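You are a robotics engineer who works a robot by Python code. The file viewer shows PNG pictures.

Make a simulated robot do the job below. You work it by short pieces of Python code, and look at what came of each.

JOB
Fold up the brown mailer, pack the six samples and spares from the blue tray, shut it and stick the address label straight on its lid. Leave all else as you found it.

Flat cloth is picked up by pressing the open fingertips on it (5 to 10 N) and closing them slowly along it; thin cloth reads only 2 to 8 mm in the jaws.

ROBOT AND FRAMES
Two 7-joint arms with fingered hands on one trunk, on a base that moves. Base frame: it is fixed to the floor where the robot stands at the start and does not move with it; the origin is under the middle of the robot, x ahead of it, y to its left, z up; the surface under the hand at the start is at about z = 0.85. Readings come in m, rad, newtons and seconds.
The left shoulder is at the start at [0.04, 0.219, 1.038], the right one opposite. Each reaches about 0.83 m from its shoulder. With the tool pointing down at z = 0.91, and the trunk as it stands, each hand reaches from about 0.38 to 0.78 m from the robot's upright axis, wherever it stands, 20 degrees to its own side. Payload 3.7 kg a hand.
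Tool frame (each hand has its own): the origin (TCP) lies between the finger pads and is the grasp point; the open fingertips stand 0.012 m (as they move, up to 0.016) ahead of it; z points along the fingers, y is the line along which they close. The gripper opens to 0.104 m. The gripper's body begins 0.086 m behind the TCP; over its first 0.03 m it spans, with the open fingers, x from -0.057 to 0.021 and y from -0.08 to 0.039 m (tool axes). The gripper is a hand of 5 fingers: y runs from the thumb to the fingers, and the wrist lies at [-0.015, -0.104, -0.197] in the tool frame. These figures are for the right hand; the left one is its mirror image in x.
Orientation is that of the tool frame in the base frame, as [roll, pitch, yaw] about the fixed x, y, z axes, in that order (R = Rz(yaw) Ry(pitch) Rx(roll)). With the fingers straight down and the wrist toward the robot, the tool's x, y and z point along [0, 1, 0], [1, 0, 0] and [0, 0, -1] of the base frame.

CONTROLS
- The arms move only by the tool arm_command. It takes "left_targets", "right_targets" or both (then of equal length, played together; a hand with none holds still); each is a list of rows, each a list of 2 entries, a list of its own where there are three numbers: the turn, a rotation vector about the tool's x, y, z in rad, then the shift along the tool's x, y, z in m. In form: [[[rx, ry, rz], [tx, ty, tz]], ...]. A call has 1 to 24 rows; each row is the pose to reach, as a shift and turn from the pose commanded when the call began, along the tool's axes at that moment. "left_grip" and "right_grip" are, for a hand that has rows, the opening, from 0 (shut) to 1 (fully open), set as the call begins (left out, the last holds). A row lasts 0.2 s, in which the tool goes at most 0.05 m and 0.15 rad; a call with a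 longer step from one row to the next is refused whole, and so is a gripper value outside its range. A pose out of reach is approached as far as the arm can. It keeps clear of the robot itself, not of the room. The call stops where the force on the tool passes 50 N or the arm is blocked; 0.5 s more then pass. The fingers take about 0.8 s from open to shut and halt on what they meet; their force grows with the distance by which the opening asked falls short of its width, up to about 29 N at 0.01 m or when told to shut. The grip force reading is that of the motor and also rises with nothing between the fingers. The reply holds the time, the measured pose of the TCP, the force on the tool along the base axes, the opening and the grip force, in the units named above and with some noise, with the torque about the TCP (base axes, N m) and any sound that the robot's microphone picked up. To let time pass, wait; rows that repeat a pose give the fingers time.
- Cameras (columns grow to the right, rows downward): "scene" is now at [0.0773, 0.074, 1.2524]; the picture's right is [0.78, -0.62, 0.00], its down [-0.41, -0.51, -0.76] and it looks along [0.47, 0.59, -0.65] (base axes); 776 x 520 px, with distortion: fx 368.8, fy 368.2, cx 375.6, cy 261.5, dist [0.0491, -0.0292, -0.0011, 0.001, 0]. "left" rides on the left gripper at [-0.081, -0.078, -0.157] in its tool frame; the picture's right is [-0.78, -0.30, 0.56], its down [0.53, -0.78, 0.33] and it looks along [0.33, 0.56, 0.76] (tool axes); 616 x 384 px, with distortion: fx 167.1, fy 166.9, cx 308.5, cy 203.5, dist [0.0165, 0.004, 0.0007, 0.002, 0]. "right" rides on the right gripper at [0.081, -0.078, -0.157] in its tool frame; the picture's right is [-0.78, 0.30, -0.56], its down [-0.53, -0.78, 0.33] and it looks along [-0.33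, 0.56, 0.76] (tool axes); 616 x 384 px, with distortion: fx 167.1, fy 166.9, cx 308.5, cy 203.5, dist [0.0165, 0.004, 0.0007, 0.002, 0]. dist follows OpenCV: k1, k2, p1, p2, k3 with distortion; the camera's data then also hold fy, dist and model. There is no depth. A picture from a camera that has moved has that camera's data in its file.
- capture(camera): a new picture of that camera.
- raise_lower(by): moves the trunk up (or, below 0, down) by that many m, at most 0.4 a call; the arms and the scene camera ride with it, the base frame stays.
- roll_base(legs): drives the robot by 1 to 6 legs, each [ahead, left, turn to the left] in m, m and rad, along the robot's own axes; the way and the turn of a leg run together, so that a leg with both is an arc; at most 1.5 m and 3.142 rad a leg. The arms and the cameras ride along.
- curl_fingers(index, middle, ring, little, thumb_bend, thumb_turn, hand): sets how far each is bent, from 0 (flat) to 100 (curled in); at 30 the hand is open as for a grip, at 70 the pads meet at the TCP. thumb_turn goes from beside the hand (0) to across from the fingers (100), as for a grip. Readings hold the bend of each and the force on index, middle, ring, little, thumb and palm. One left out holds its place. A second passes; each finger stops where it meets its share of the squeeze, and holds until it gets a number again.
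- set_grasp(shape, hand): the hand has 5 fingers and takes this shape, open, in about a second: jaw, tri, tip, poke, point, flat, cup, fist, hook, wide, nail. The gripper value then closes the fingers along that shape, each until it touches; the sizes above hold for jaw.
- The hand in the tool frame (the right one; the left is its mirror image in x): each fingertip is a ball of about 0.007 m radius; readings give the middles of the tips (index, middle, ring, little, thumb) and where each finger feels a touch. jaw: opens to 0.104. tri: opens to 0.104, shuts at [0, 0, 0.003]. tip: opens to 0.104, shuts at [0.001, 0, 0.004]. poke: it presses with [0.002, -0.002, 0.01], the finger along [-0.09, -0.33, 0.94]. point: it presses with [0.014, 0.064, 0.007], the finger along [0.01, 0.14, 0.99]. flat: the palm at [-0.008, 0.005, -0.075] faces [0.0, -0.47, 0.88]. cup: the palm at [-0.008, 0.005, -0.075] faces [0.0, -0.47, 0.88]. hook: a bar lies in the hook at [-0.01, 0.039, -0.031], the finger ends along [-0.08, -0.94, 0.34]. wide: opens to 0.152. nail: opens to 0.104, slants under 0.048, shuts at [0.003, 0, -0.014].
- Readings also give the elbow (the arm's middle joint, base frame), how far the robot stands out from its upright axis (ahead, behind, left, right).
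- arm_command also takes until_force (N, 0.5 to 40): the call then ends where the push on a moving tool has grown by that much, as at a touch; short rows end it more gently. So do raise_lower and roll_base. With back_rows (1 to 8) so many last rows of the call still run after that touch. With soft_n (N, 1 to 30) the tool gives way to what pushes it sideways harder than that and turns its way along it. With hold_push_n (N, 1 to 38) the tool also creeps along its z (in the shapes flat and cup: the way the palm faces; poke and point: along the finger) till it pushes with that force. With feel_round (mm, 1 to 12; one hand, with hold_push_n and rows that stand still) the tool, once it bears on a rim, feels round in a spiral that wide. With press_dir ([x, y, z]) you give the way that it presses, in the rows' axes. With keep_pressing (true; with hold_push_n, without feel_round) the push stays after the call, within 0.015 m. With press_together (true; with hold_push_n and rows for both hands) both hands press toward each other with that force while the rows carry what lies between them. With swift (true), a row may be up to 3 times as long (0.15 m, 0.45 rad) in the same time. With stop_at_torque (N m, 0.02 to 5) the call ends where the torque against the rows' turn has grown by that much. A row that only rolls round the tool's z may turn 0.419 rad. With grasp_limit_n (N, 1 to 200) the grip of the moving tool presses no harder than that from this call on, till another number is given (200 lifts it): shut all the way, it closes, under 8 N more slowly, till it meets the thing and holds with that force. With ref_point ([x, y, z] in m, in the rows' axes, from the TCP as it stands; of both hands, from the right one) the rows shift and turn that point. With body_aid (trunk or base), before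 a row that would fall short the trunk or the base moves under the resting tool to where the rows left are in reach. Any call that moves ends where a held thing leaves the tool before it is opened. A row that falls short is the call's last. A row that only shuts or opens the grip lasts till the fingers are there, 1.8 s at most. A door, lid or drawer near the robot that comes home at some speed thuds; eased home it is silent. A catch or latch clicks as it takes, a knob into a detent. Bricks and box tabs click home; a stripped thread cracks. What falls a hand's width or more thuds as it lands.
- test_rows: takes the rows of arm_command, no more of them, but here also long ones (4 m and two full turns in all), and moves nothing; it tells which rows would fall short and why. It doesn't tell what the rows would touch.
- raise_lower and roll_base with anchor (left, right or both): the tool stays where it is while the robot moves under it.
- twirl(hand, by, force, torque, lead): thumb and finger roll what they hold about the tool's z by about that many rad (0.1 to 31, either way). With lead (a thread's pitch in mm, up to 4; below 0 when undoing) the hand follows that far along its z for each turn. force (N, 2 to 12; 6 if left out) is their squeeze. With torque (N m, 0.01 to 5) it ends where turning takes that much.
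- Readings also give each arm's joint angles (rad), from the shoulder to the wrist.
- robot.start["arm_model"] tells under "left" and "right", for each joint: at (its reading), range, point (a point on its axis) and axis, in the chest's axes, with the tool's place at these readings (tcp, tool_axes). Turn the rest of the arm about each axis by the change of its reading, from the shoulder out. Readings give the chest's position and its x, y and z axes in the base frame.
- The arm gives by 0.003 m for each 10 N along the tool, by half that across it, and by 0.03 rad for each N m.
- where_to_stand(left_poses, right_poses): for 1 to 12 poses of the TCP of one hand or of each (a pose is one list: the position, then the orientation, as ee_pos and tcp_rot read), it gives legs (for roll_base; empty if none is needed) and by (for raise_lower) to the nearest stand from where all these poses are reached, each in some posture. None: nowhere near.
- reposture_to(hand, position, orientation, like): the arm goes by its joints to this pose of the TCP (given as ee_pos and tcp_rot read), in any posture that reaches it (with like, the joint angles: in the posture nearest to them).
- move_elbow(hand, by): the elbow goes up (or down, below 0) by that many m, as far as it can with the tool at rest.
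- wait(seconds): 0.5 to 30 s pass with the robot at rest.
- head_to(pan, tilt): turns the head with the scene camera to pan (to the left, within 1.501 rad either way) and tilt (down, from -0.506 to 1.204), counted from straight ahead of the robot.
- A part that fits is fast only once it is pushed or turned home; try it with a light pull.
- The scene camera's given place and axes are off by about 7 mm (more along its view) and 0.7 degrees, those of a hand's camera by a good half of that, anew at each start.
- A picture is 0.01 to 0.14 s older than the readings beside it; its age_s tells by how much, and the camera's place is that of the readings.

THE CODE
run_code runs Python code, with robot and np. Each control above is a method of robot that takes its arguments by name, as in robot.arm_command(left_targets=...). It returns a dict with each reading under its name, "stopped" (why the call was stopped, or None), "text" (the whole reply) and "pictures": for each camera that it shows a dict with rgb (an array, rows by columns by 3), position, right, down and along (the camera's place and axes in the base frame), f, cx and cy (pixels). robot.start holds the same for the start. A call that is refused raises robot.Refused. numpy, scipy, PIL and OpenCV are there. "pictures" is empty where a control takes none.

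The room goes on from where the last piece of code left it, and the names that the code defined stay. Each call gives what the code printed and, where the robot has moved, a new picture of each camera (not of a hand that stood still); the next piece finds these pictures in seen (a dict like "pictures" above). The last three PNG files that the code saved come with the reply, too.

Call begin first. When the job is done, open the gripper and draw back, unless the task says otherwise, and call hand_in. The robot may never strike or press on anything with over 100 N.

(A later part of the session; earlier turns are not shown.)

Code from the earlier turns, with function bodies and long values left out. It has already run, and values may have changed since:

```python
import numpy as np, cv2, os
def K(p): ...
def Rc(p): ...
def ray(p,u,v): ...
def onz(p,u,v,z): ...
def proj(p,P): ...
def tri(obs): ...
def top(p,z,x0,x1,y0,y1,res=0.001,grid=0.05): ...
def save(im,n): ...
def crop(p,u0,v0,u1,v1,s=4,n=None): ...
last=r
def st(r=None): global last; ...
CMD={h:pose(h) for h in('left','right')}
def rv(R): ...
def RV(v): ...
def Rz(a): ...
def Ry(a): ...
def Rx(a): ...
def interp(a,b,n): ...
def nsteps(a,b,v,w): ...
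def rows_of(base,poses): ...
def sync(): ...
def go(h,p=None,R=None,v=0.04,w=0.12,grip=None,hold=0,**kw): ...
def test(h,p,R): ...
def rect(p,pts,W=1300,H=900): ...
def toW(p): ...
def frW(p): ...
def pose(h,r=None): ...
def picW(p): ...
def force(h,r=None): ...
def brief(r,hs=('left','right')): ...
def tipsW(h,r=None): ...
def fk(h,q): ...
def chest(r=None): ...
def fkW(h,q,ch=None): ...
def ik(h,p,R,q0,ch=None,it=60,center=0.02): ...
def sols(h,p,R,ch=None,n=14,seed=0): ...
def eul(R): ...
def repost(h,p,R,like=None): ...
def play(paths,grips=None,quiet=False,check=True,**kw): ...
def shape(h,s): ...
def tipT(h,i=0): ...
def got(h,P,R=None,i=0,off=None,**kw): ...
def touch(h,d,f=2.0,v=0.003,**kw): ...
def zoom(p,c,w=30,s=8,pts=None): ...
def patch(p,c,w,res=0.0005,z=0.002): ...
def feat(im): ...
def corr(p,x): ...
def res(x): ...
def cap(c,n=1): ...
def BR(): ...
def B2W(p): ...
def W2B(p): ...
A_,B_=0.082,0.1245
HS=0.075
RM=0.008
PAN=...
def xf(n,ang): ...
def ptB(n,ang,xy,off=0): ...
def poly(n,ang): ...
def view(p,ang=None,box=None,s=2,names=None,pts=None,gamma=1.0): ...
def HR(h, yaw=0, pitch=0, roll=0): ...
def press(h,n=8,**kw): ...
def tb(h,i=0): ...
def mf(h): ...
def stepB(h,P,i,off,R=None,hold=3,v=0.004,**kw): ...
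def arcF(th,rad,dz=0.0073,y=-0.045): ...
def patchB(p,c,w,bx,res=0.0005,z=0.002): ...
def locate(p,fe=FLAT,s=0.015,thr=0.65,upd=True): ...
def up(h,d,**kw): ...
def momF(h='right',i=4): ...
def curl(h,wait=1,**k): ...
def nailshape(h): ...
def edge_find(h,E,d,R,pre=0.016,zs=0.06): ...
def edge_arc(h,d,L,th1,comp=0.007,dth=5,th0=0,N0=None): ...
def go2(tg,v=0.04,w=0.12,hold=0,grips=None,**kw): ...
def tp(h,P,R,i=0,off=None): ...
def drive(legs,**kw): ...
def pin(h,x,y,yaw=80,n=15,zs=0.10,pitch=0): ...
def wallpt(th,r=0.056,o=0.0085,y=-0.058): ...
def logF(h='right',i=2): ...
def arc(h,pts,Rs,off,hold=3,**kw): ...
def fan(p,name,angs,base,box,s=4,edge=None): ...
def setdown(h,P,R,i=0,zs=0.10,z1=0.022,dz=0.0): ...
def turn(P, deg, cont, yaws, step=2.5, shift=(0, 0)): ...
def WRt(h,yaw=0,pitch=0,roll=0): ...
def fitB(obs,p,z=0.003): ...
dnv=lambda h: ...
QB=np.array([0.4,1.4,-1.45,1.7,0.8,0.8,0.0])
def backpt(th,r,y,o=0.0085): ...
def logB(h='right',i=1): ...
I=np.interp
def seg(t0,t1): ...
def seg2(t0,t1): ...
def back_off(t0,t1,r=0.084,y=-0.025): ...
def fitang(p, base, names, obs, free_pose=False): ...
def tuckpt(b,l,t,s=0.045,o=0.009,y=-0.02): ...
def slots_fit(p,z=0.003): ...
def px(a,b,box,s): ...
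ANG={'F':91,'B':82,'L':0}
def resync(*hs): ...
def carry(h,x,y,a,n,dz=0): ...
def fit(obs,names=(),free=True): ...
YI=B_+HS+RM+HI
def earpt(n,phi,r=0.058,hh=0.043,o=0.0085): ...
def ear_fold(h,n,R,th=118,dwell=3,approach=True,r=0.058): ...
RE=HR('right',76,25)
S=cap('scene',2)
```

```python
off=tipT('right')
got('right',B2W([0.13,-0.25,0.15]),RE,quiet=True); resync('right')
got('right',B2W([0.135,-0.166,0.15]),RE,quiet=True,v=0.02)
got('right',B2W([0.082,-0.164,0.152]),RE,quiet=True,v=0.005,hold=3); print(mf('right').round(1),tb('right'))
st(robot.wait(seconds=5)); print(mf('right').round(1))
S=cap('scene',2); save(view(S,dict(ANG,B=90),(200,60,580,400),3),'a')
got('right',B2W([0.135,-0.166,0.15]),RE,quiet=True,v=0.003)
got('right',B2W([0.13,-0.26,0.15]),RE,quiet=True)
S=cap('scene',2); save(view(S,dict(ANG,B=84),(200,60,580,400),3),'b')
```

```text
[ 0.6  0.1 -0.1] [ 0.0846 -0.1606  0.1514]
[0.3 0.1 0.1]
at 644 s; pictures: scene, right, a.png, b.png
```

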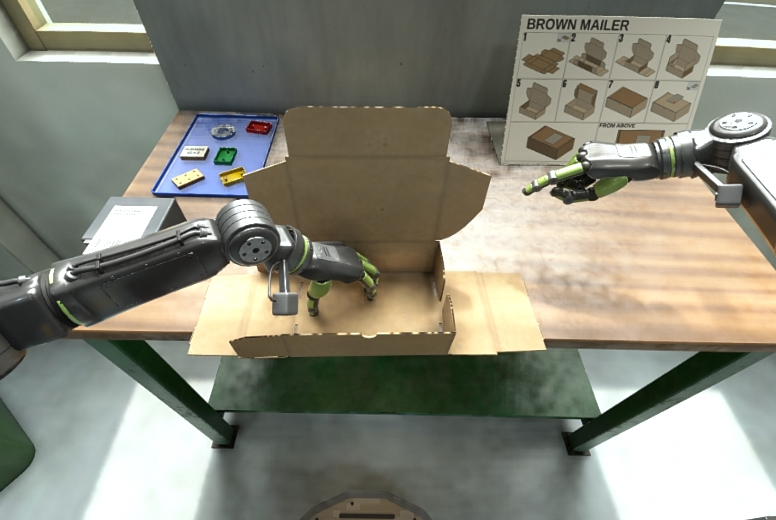

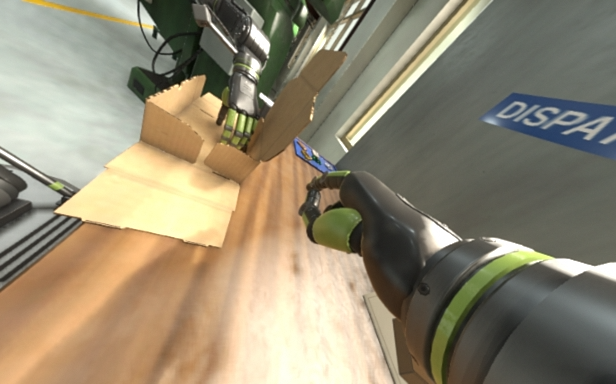

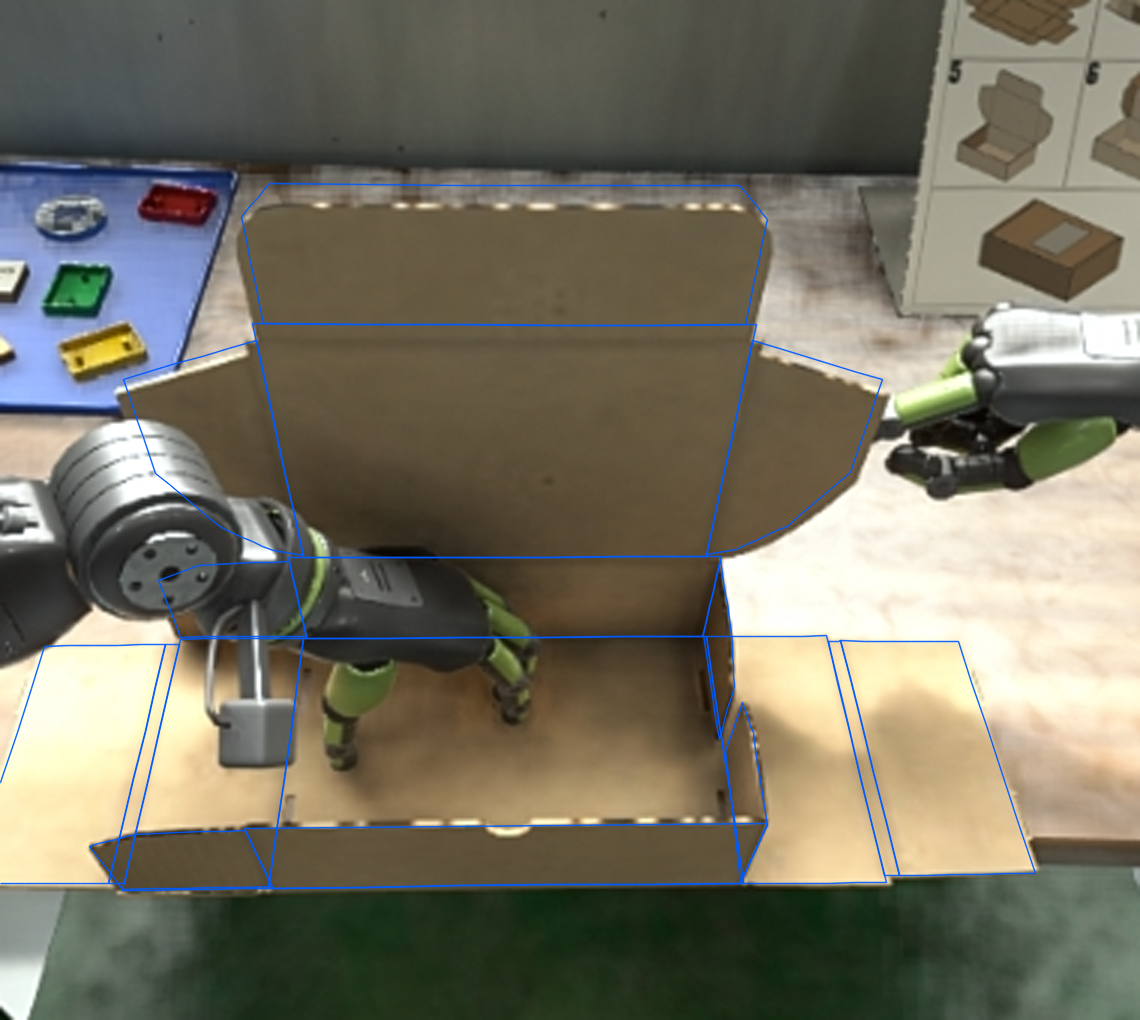

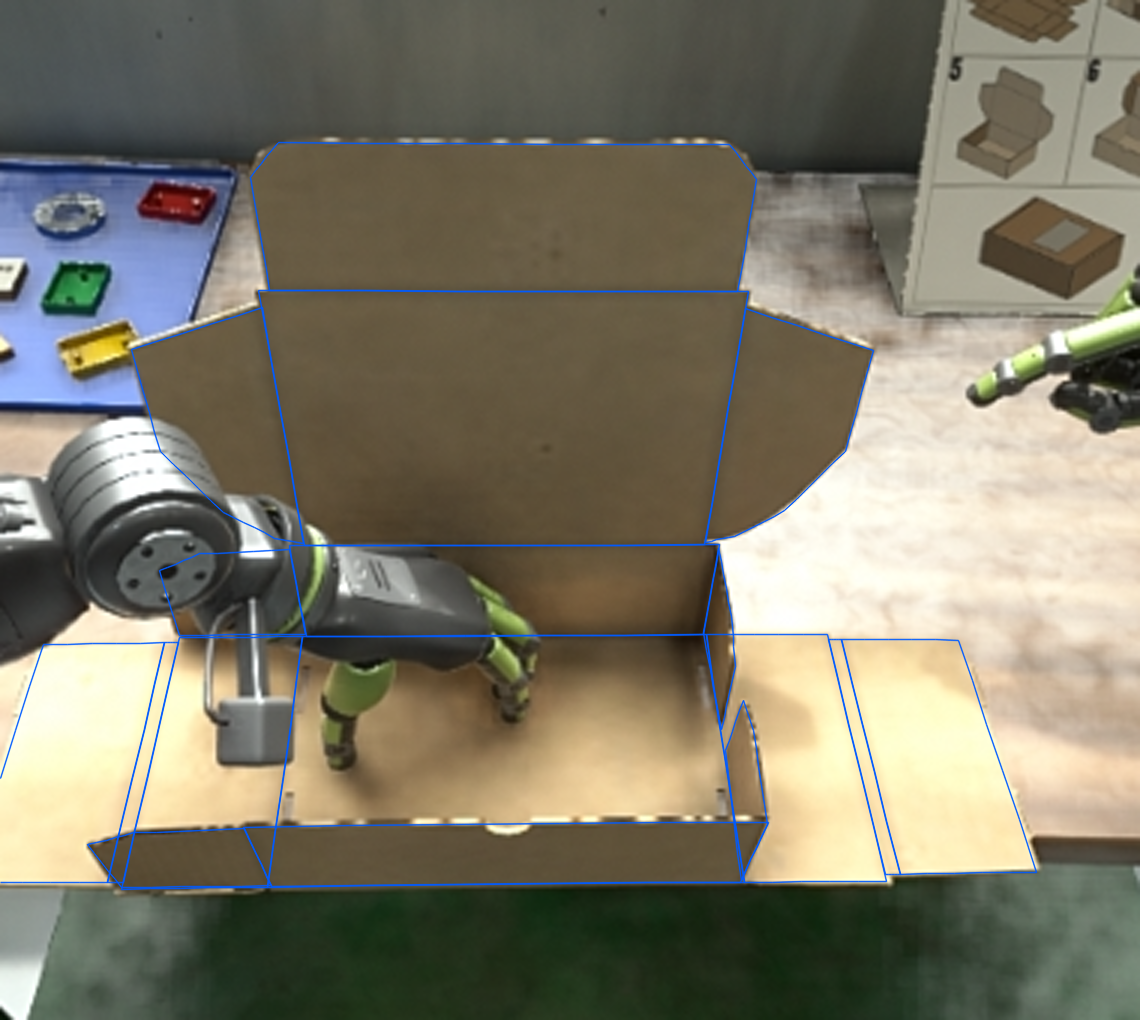

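```python
ANG.update(B=84,Ber=90,F=87)
MCP=np.array([[0.008,0.027,-0.083],[-0.010,0.029,-0.086],[-0.027,0.026,-0.086],[-0.044,0.018,-0.087]])
BODY=[('palm',0,0,-.098,.018),('palm',-.03,0,-.098,.018),('palm',0,-.03,-.113,.022),('palm',-.03,-.03,-.113,.022),('ring',-.015,-.062,-.141,.036),('wrist',-.015,-.085,-.172,.036),('wrist',-.015,-.104,-.197,.052),('cam',.088,-.089,-.172,.022),('cam',.045,-.09,-.175,.012)]
def spheres(h,tips=None):
    m=np.array([1 if h=='right' else -1,1,1]); T=np.array(tips if tips is not None else last[h+'_fingertips'])*m
    out=[(n,np.array([x,y,z]),r) for n,x,y,z,r in BODY]
    def two(a,b,l1,l2,sg):
        d=b-a; L=np.linalg.norm(d); u=d/L; n=np.array([0,u[2],-u[1]]); n/=np.linalg.norm(n)
        l2=min(l2,max(0.028,L*0.6)) if L<0.06 else l2
        s=np.clip((l1*l1-l2*l2+L*L)/(2*L),0,l1); return a+u*s+sg*n*np.sqrt(max(0,l1*l1-s*s))
    for i,nm in enumerate(('index','middle','ring','little')):
        pip=two(MCP[i],T[i],[.048,.053,.05,.04][i],[.040,.044,.042,.036][i],1)
        for t in (0,.33,.66): out.append((nm,MCP[i]+(pip-MCP[i])*t,.009)); out.append((nm,pip+(T[i]-pip)*t,.008))
        out.append((nm+'tip',T[i],.0065))
    b=np.array([0.003,-0.033,-0.097]); mc=two(b,T[4],.05,.052,-1)
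    for t in (0,.5,1): out.append(('thumb',b+(mc-b)*t,.013))
    for t in (.33,.66): out.append(('thumb',mc+(T[4]-mc)*t,.009))
    out.append(('thumbtip',T[4],.007))
    return [(n,c*m,r) for n,c,r in out]
OBST={'disp':([-0.083,0.325,0],[0.027,0.445,0.076]),'label':([-0.118,0.34,0.06],[0.0,0.43,0.078]),'table':([-0.217,-0.8,-0.04],[0.46,0.5,0.0]),'tray':([0.112,0.212,0],[0.452,0.44,0.012])}
def pdist(P,c):
    n=np.cross(P[1]-P[0],P[2]-P[1]); n/=np.linalg.norm(n); d=(c-P[0])@n; q=c-d*n; ins=True; best=9
    for i in range(len(P)):
        a,b=P[i],P[(i+1)%len(P)]; e=b-a
        if np.cross(e,q-a)@n<0: ins=False
        t=np.clip((c-a)@e/(e@e),0,1); best=min(best,np.linalg.norm(c-a-t*e))
    return abs(d) if ins else best
def clear(h,poses,ang=None,lim=0.008,skip=(),tips=None):
    sp=spheres(h,tips); res={}
    for k,(p,R) in enumerate(poses):
        an=ang[k] if isinstance(ang,list) else ang
        polys={n:poly(n,an) for n in PAN if n not in skip} if an is not None else {}
        for nm,c,r in sp:
            w=p+R@c
            for o,(lo,hi) in OBST.items():
                d=np.linalg.norm(w-np.clip(w,lo,hi))-r
                if d<res.get((o,nm),(lim,))[0]: res[(o,nm)]=(round(d,4),k)
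            for o,P in polys.items():
                if np.linalg.norm(w-P.mean(0))>0.2: continue
                d=pdist(P,w)-r-0.0015
                if d<res.get((o,nm),(lim,))[0]: res[(o,nm)]=(round(d,4),k)
    print('clear',h,{a+'/'+b:(float(v[0]),v[1]) for (a,b),v in res.items()})
def unpin(h,dz=0.13):
    up(h,0.03,v=0.006,check=False); resync(h); up(h,dz-0.02)
unpin('left')
go('left',B2W([-0.16,0.30,0.14]),HR('left',62,18),quiet=True)
shape('left','point'); 
go('right',B2W([-0.03,-0.25,0.15]),HR('right',70,0),quiet=True)
shape('right','jaw'); go('right',grip=0.75,hold=2,quiet=True); resync('left','right')
clear('right',[(B2W([0.005,-0.035,0.014]),HR('right',70,0))],ANG,lim=0.012)
RE=HR('left',62,18); REb=HR('left',76,18)
T=list(range(-10,121,20))
clear('left',[tp('left',earpt('Fel',-10)+[0,0.04,0.03],RE)]+[tp('left',earpt('Fel',t),RE) for t in T],[ANG]+[dict(ANG,Fel=max(t,0)) for t in T],lim=0.012)
clear('left',[tp('left',earpt('Bel',-10)+[0,0.04,0.03],REb)]+[tp('left',earpt('Bel',t),REb) for t in T],[ANG]+[dict(ANG,Fel=90,Bel=max(t,0)) for t in T],lim=0.012)
```

```text
!! off left [-0.0008  0.0007 -0.0132] [-0.0117 -0.0143  0.0029]
head pan, tilt: [-0.002, 0.88]
clear right {'table/indextip': (0.0038, 0), 'base/indextip': (0.0008, 0), 'table/middletip': (0.0035, 0), 'base/middletip': (0.0005, 0), 'table/ringtip': (0.0079, 0), 'base/ringtip': (0.0049, 0), 'table/thumbtip': (0.0048, 0), 'base/thumbtip': (0.0018, 0)}
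clear left {'Fel/index': (0.0035, 2), 'Fel/indextip': (0.0005, 6)}
clear left {'Bel/index': (-0.0017, 2), 'Bel/indextip': (0.0005, 7), 'Bel/thumbtip': (0.008, 1)}
at 658 s; pictures: scene, right, left
```

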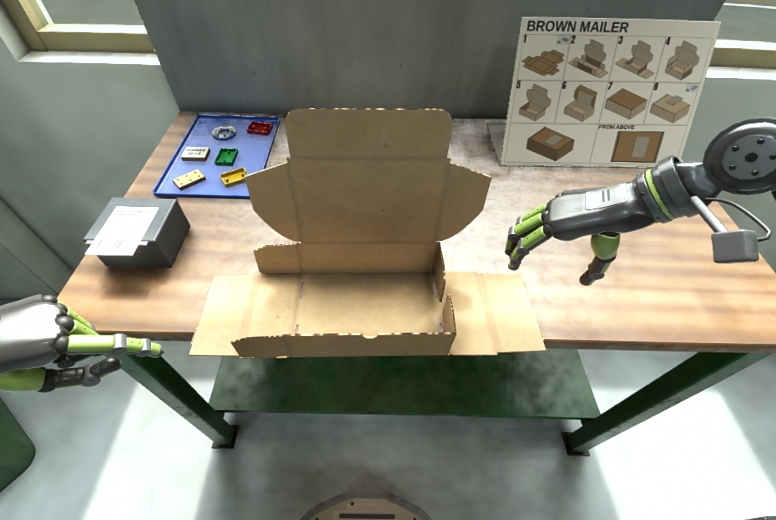

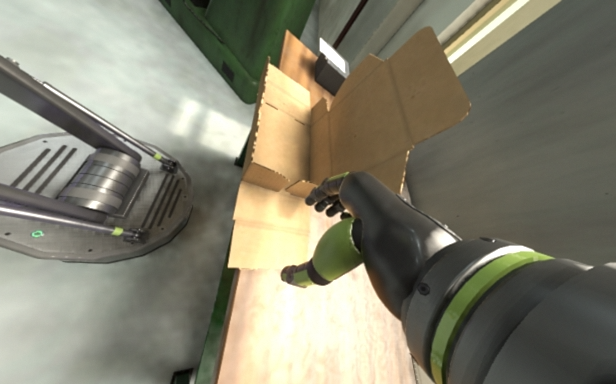

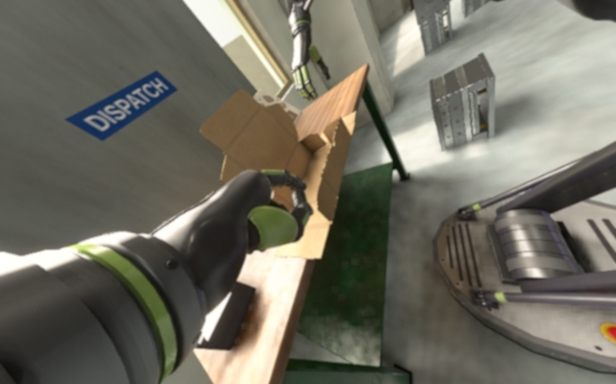

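```python
pin('right',0.005,-0.035,yaw=70,zs=0.13)
def ear_fold(h,n,R,th=118,dwell=3,r=0.058):
    off=tipT(h); s=1 if n[2]=='l' else -1
    p=earpt(n,-10,r); got(h,B2W(p+[0,0.04*s,0.03]),R,off=off,quiet=True); resync(h)
    got(h,B2W(p),R,off=off,v=0.02,quiet=True)
    arc(h,[earpt(n,t,r) for t in np.r_[np.arange(0,th,8),th]],R,off); print(n,tb(h),mf(h).round(1),last[h+'_finger forces'])
    st(robot.wait(seconds=dwell))
    arc(h,[earpt(n,t,r) for t in np.arange(th-10,55,-10)],R,off,hold=0)
    go(h,CMD[h][0]+BR()@[0,0.04*s,0.03],quiet=True)
ear_fold('left','Fel',RE); ANG['Fel']=89
S=cap('scene',2); save(view(S,ANG,(160,170,580,400),3),'a')
got('left',B2W([0.02,0.235,0.095]),REb,quiet=True)
got('left',B2W([0.10,0.235,0.09]),REb,quiet=True)
ear_fold('left','Bel',REb,th=119); ANG['Bel']=90
S=cap('scene',2); save(view(S,ANG,(160,100,580,400),3),'b')
```

```text
R p [-0.1638 -0.0753  0.0138] F [-2.3 -2.6 14.8] gap 0.0768 ff [0.0, 12.5, 0.1, 0.1, 2.3, 0.1]
Fel [-0.029   0.1028  0.0483] [ 0.2  0.6 -0.2] [0.8, 0.0, 0.0, 0.0, 0.0, 0.0]
Bel [0.0291 0.1013 0.0501] [0.  0.9 0.2] [0.7, 0.1, 0.0, 0.1, 0.0, 0.0]
at 694 s; pictures: scene, right, left, a.png, b.png
```

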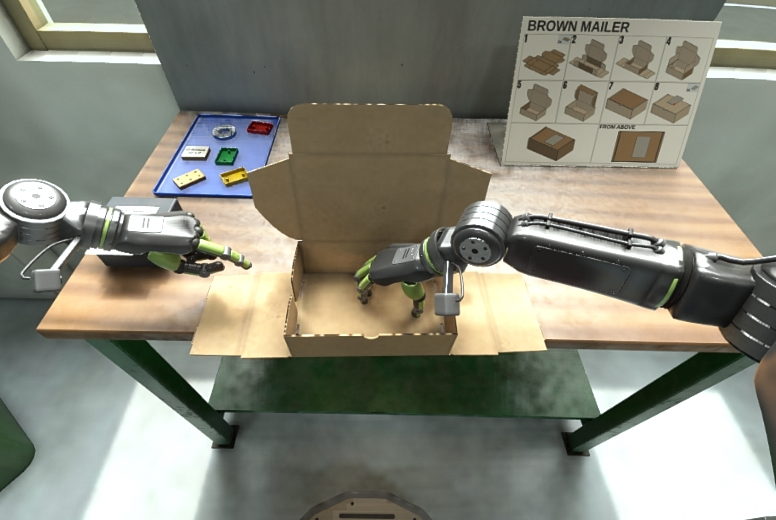

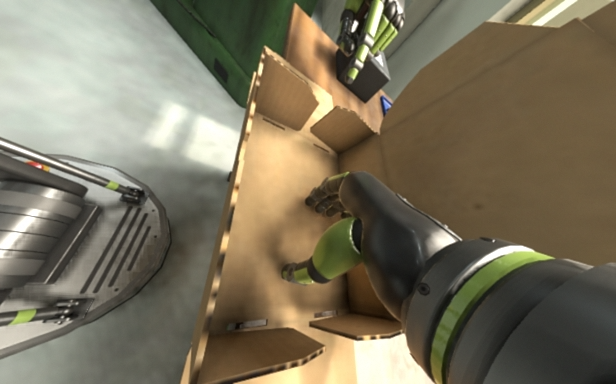

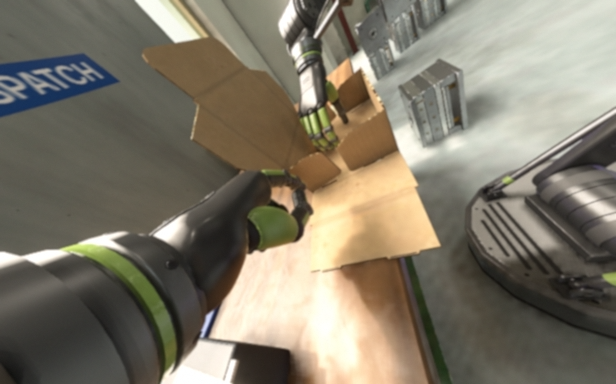

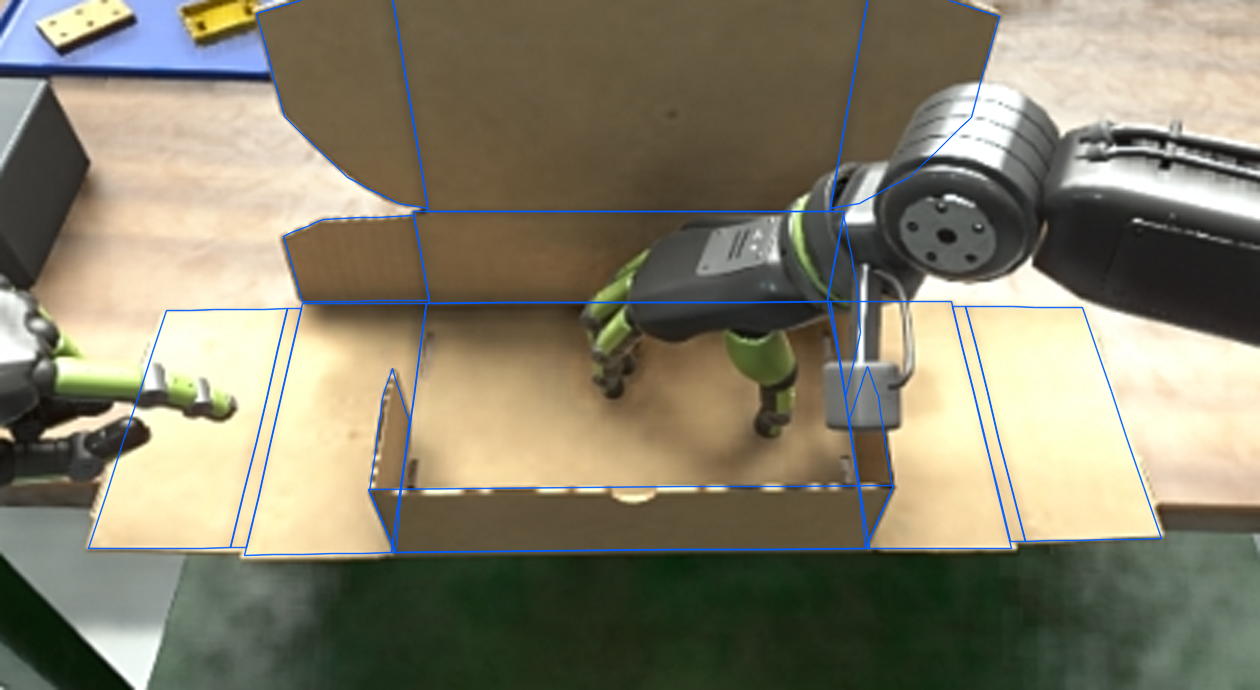

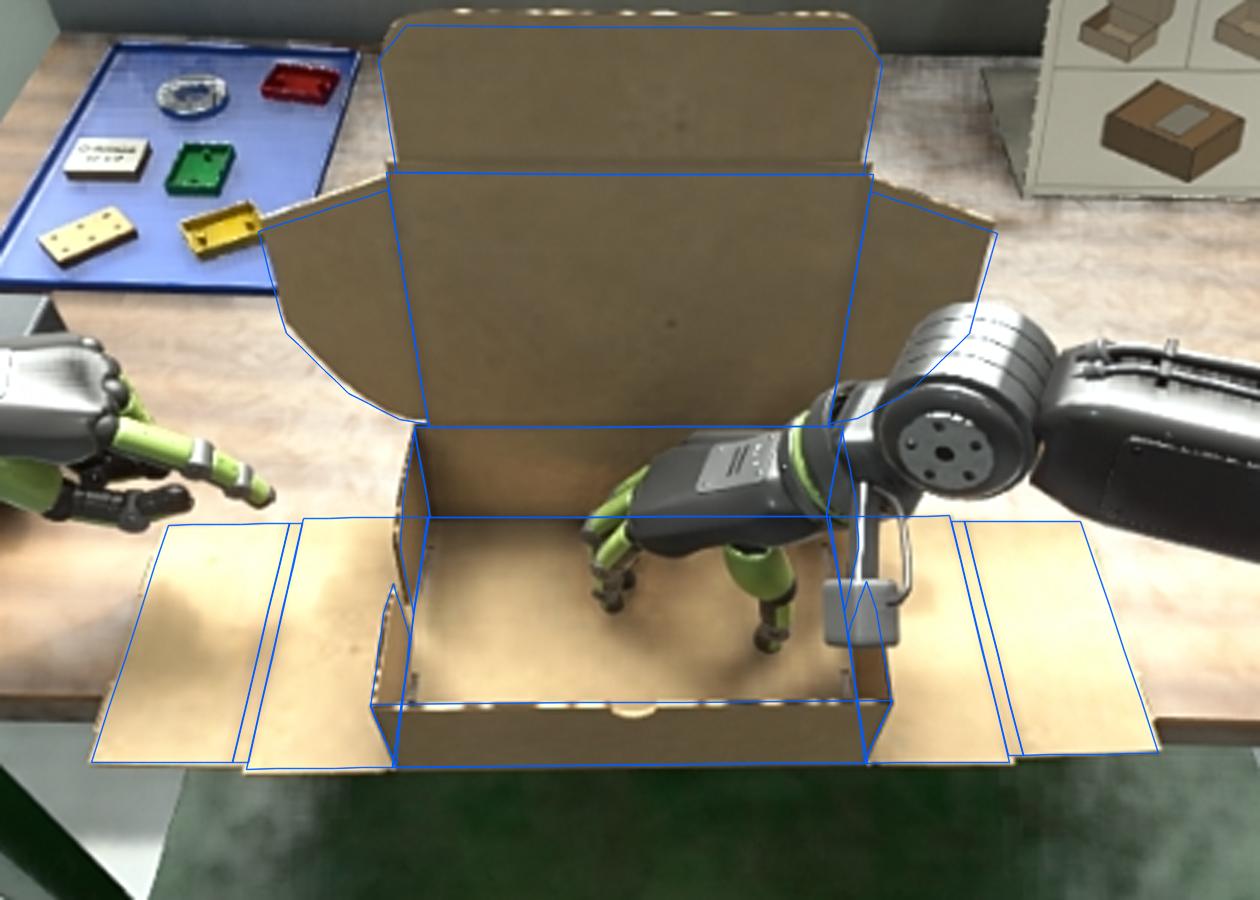

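```python
ANG.update(B=81.5,F=86,Bel=88)
got('left',B2W([-0.06,0.26,0.13]),HR('left',60,18),quiet=True)
got('left',B2W([-0.16,0.30,0.12]),HR('left',50,25),quiet=True)
up('right',0.035,v=0.006,check=False); resync('right')
go('right',grip=0.55,hold=2,quiet=True)
go('right',B2W([0.008,-0.048,0.028]),HR('right',70,0),quiet=True)
touch('right',[0,0,-0.025],2,quiet=True); press('right',16,press_dir=[0,0,1])
shape('left','flat'); st(robot.wait(seconds=1)); resync('left')
def sidept(n,S_,RI,x,d=0.045,o=0.0085,fr=0.5):
    s=1 if n=='l' else -1; an=dict(ANG); an.update({'S'+n:S_,'R'+n:RI*fr,'I'+n:RI*(1-fr)})
    return ptB('I'+n,an,(x,s*(B_+HS+RM+d)),-o),an
def side_path(h,n,x0):
    out=[]
    for S_ in np.arange(-5,91,5.):
        p,an=sidept(n,S_,I(S_,[0,15],[0,8]),I(S_,[15,50],[x0,-0.012])); out.append((p,HR(h,I(S_,[15,60],[45,78]),I(S_,[15,90],[33,18])),an))
    for RI in np.arange(16,81,8.):
        p,an=sidept(n,90,RI,-0.012,d=I(RI,[8,50],[0.045,0.055])); out.append((p,HR(h,78,I(RI,[8,80],[18,4])),an))
    return out
OL=tipT('left',1); PTH=side_path('left','l',-0.066)
poses=[tp('left',p,R,off=OL) for p,R,an in PTH]
clear('left',poses,[a for _,_,a in PTH],lim=0.006)
def ikpath(h,poses,q0):
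    q=np.array(q0); ms=[]
    for k,(p,R) in enumerate(poses):
        q,e,m=ik(h,p,R,q,it=25 if k else 60); ms.append(m if e<2e-3 else -1)
        if k in(0,len(poses)//2,len(poses)-1): print('   ',k,q.round(2))
    print('  margin',np.round(ms,2))
print(last['left_joint angles'])
ikpath('left',poses,last['left_joint angles']); ikpath('left',poses,QB)
```

```text
R p [-0.1562 -0.0871  0.0146] F [-0.6 -0.6 17.5] gap 0.0571 ff [0.1, 4.8, 0.1, 0.0, 12.2, 0.0]
clear left {'Il/middle': (-0.0043, 0), 'Il/middletip': (0.0005, 28), 'Il/ring': (-0.0034, 0), 'Il/ringtip': (-0.002, 0), 'Il/indextip': (-0.0031, 6), 'Il/index': (0.0016, 7)}
[1.491, 2.189, -2.009, 2.199, 2.602, -0.707, -1.672]
    0 [ 2.53  2.57 -2.57  1.81  1.9  -0.94 -1.61]
    14 [ 0.21  1.22 -0.42  1.76  2.22 -1.03 -1.38]
    28 [ 0.64  1.01 -0.74  2.05  1.55 -1.14 -0.58]
  margin [-1.   -1.   -1.   -1.   -1.   -1.   -1.   -1.   -1.   -1.   -1.    0.07  0.26  0.46  0.64  0.71  0.67  0.64  0.61  0.58  0.56  0.53  0.51  0.5   0.48  0.48
  0.47  0.47  0.47]
    0 [ 0.11  1.38 -1.28  1.75  0.82  0.68  0.01]
    14 [ 0.59  1.35 -0.94  1.76 -0.69  0.89  1.6 ]
    28 [ 1.16  1.15 -1.39  2.05 -1.42  0.84  2.54]
  margin [0.77 0.73 0.68 0.64 0.59 0.59 0.61 0.62 0.65 0.68 0.71 0.75 0.77 0.79 0.75 0.71 0.67 0.64 0.61 0.58 0.56 0.53 0.52 0.5  0.48 0.48 0.47 0.47 0.47]
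at 709 s; pictures: scene, right, left
```

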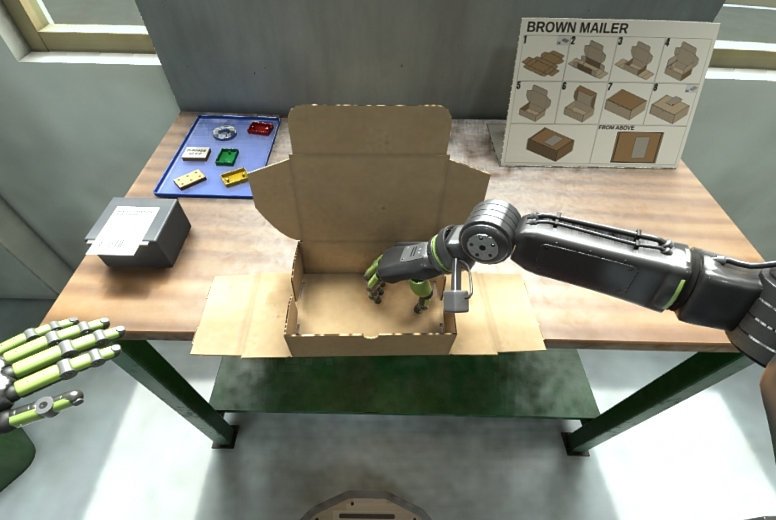

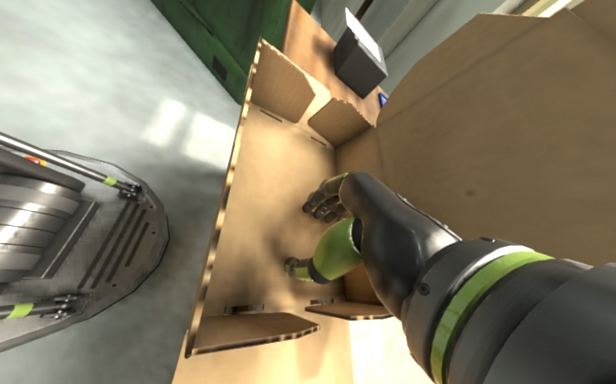

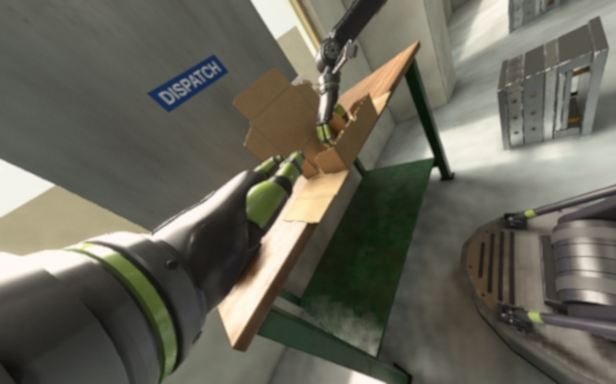

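```python
R0_=PTH[0][1]
repost('left',*tp('left',[-0.17,0.30,0.12],R0_,off=OL),like=QB)
got('left',B2W([-0.14,0.29,-0.028]),R0_,off=OL,quiet=True); resync('left'); OL=tipT('left',1)
r=got('left',B2W([PTH[0][0][0],PTH[0][0][1],-0.026]),R0_,off=OL,v=0.015,until_force=3,quiet=True); print([tb('left',i) for i in range(4)],r['stopped'])
def run_path(h,PT,i0,i1,off):
    arc(h,[q[0] for q in PT[i0:i1]],[q[1] for q in PT[i0:i1]],off)
    print(tb(h,1),mf(h).round(1),last[h+'_finger forces'],'pin',mf('right' if h=='left' else 'left').round(1)); return PT[i1-1][2]
an=run_path('left',PTH,0,8,OL)
S=cap('scene',2); save(view(S,an,(120,100,580,400),3),'a')
an=run_path('left',PTH,8,17,OL)
S=cap('scene',2); save(view(S,an,(120,100,580,400),3),'b')
```

```text
like [-0.    1.93 -1.49  2.12  0.89  1.04 -0.1 ] 2.2614069427833583e-16 0.3958054769418009
  L p [-0.4109  0.3019  0.0476] F [ 0.2 -0.7 -0.7] gap 0.0002 ff [0.1, 0.1, 0.0, 0.1, 0.0, 0.1]
[0.014, 1.93, -1.501, 2.126, 0.892, 1.04, -0.106]
[array([-0.0907,  0.2403, -0.0255]), array([-0.0655,  0.2498, -0.0254]), array([-0.0578,  0.2724, -0.0248]), array([-0.0601,  0.3049, -0.0274])] None
[-0.0439  0.2356  0.0643] [-1.9  0.5 -1.2] [2.2, 2.0, 0.0, 0.0, 0.0, 0.1] pin [ 1.4 -0.2 15.3]
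[-0.0113  0.1571  0.1248] [-0.   0.6  0.5] [0.1, 1.0, 0.1, 0.0, 0.1, 0.0] pin [ 0.5 -0.4 15.7]
at 725 s; pictures: scene, left, a.png, b.png
```

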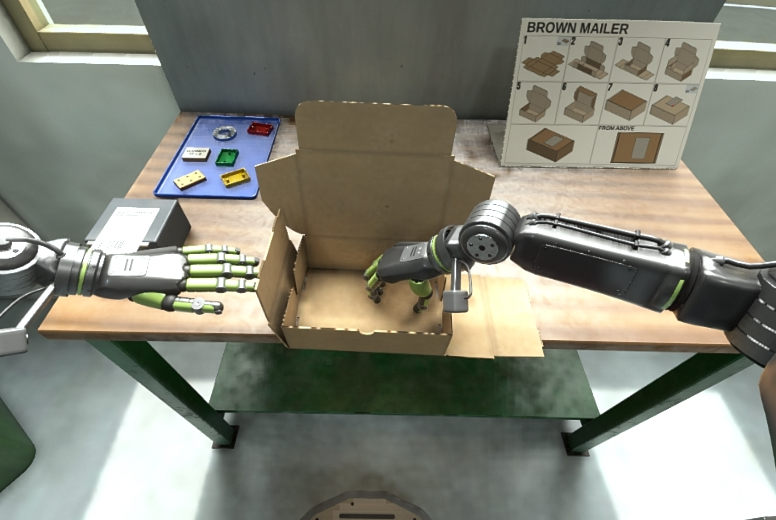

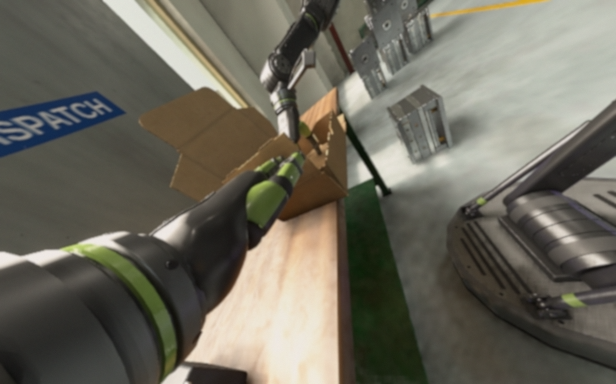

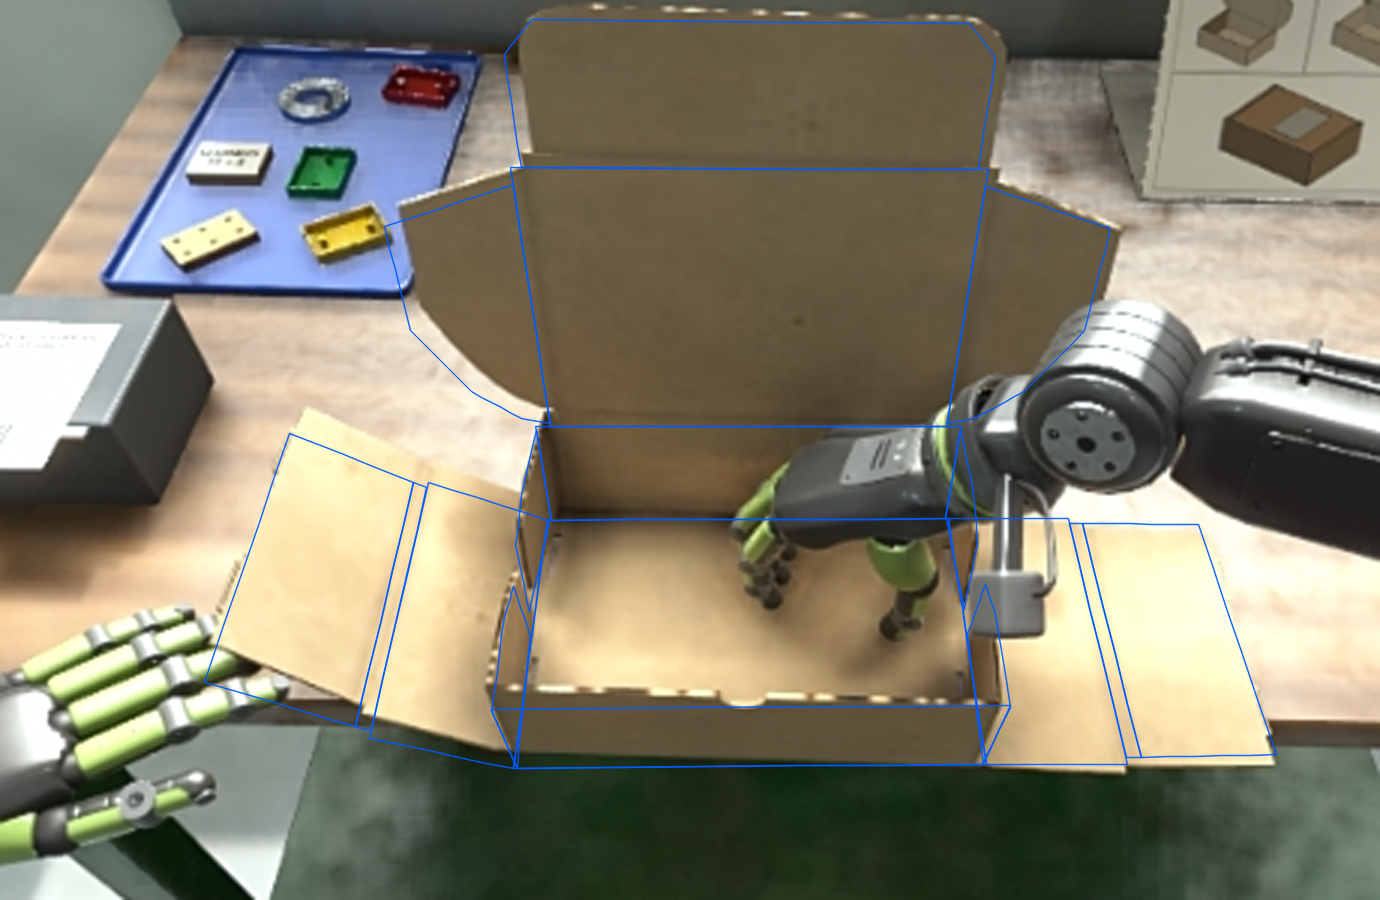

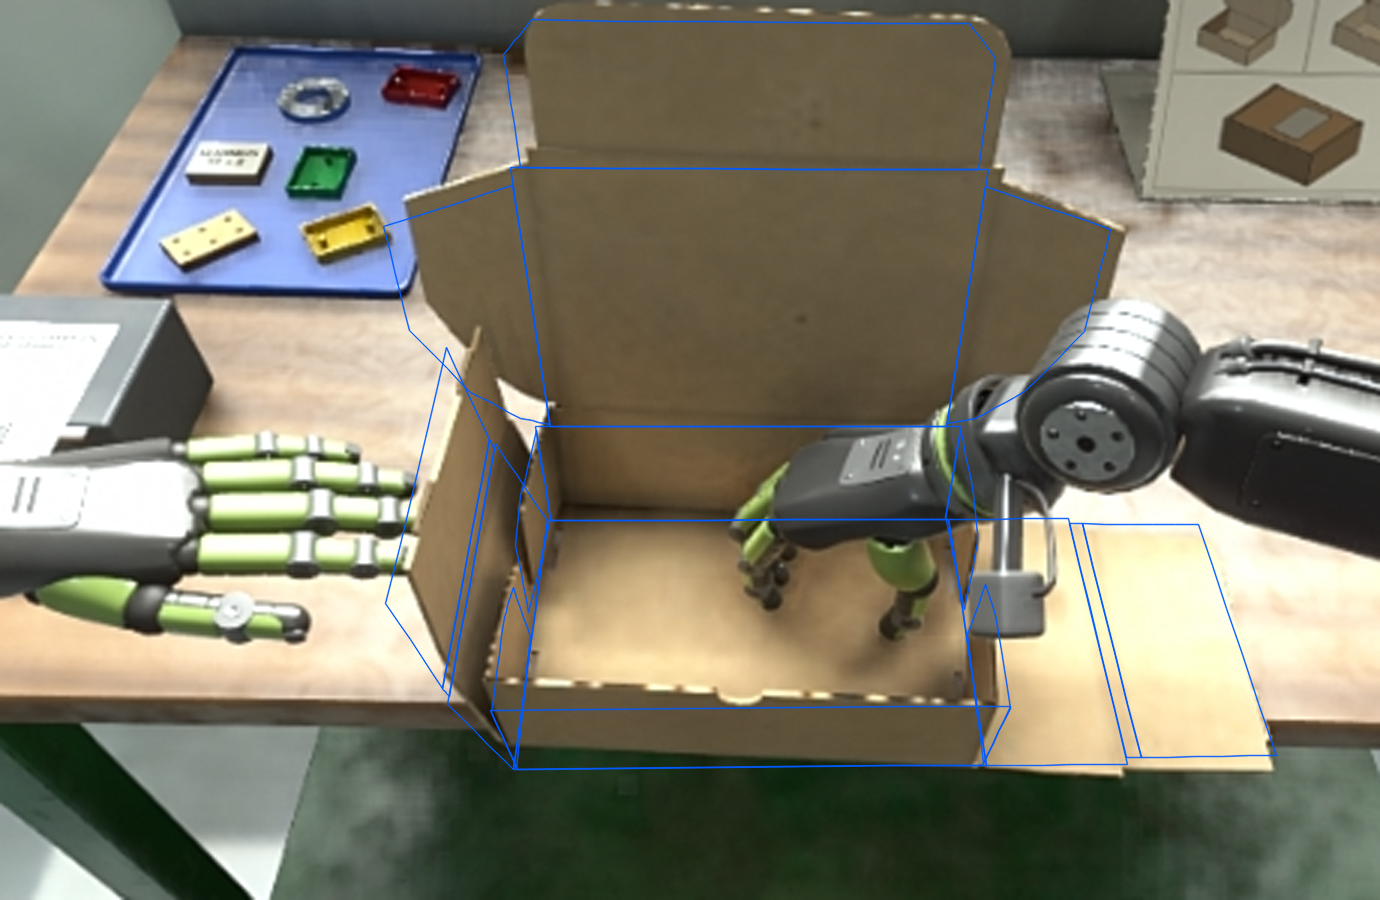

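```python
bx=(120,100); ANG.update(Sl=75,Rl=5,Il=5)
fit([(S,'Ir',(-.077,-YI),px(1273,769,bx,3)),(S,'Sr',(-.082,-.1995),px(1122,776,bx,3)),(S,'Wl',(.284,.18),px(405,200,bx,3)),(S,'Wr',(.284,-.18),px(1126,231,bx,3)),
 (S,'F',(-.158,.1225),px(487,678,bx,3)),(S,'F',(-.158,-.1225),px(997,703,bx,3)),(S,'F',(-.082,-.1225),px(977,766,bx,3)),(S,'Il',(.077,YI),px(479,328,bx,3)),(S,'Il',(-.077,YI),px(410,573,bx,3))],('F','B','Sl','Il'))
save(view(S,ANG,(120,100,580,400),3),'a')
save(view(cap('right',2),ANG,(150,0,450,250),4),'b')
```

```text
pose -0.1609 -0.0396 -1.95 {'F': 87.9, 'B': 80.6, 'Sl': 73.5, 'Il': 14.2} [ 0.1  1.  -0.3 -1.   0.7  0.8 -0.5 -0.1 -0.2  0.3  1.1 -0.4 -1.  -0.1  0.7 -0.1 -0.6  0.2]
at 725 s; pictures: a.png, b.png
```

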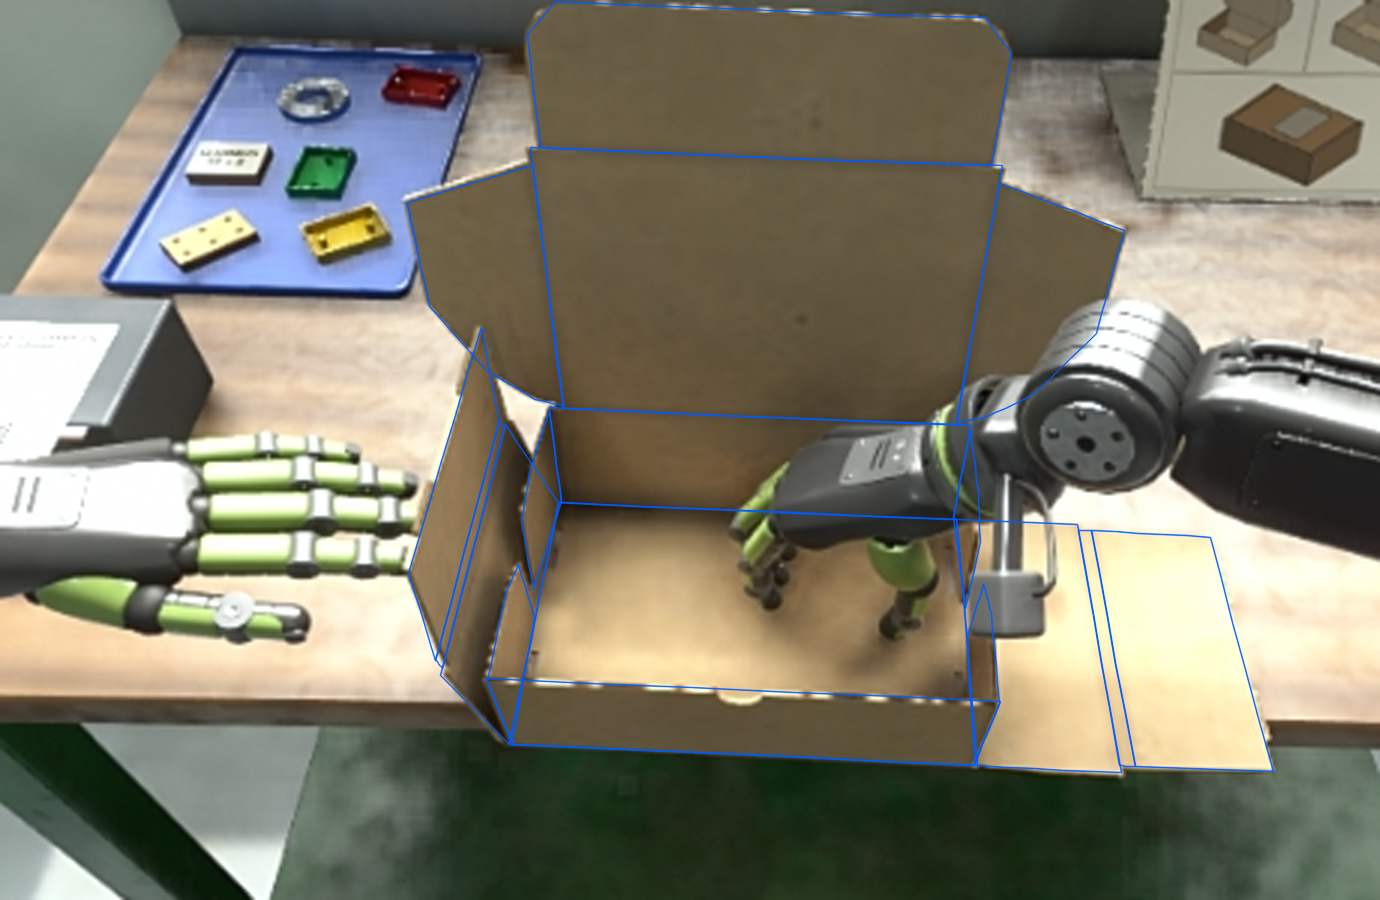

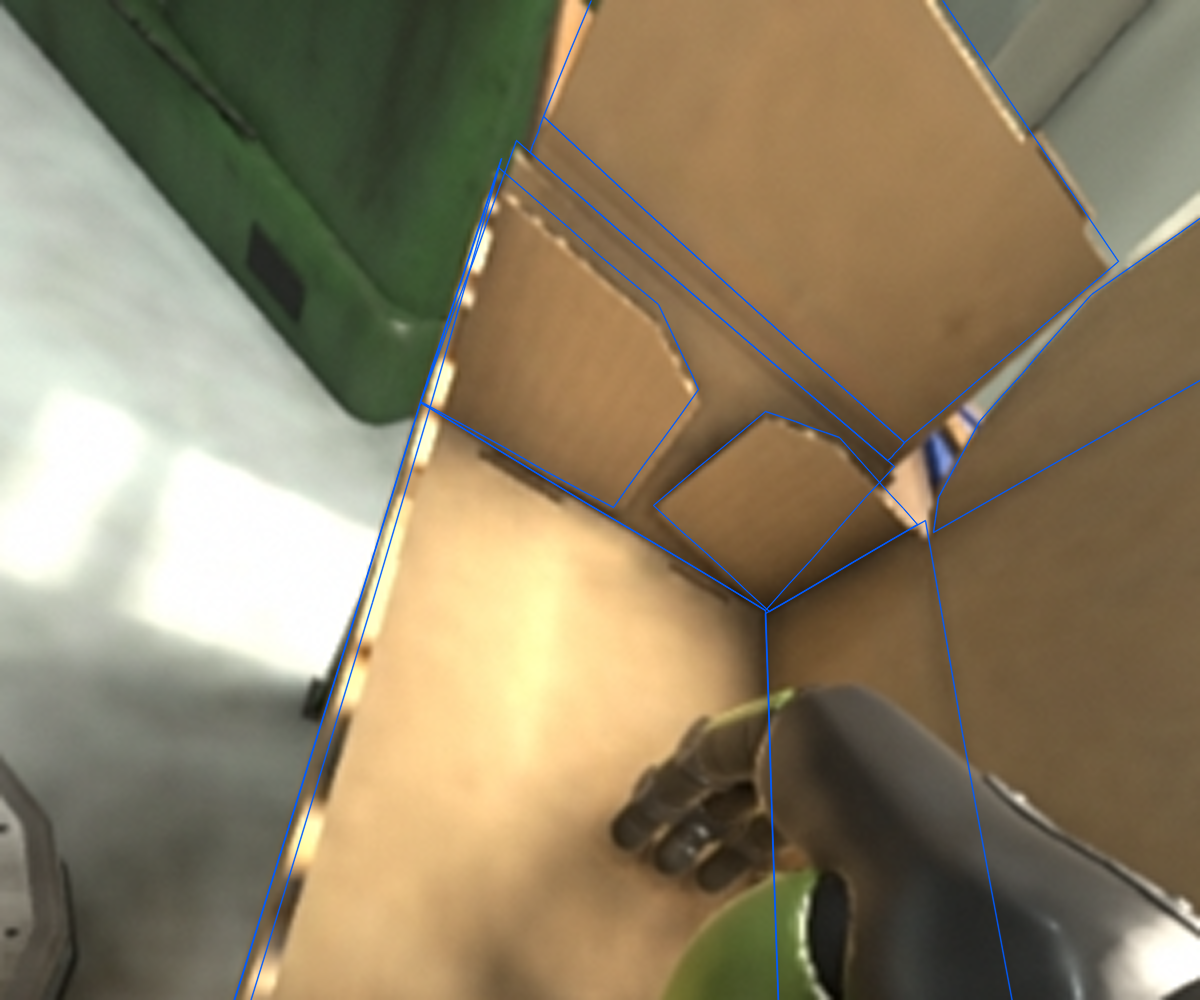

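```python
PTH=side_path('left','l',-0.066)
an=run_path('left',PTH,17,23,OL)
save(view(cap('right',2),an,(150,0,450,250),4),'a')
an=run_path('left',PTH,23,29,OL)
st(robot.wait(seconds=2))
save(view(cap('right',2),an,(150,0,450,250),4),'b')
S=cap('scene',2); save(view(S,an,(120,100,580,400),3),'c')
```

```text
[-0.0117  0.1011  0.1296] [0.3 2.3 0.6] [0.0, 2.2, 0.0, 0.1, 0.1, 0.1] pin [ 0.5 -0.1 15.8]
[-0.0115  0.0612  0.1032] [-0.1 -0.   2.1] [0.0, 2.0, 0.1, 0.0, 0.1, 0.0] pin [ 0.2  0.1 15.7]
at 731 s; pictures: scene, left, a.png, b.png, c.png
```

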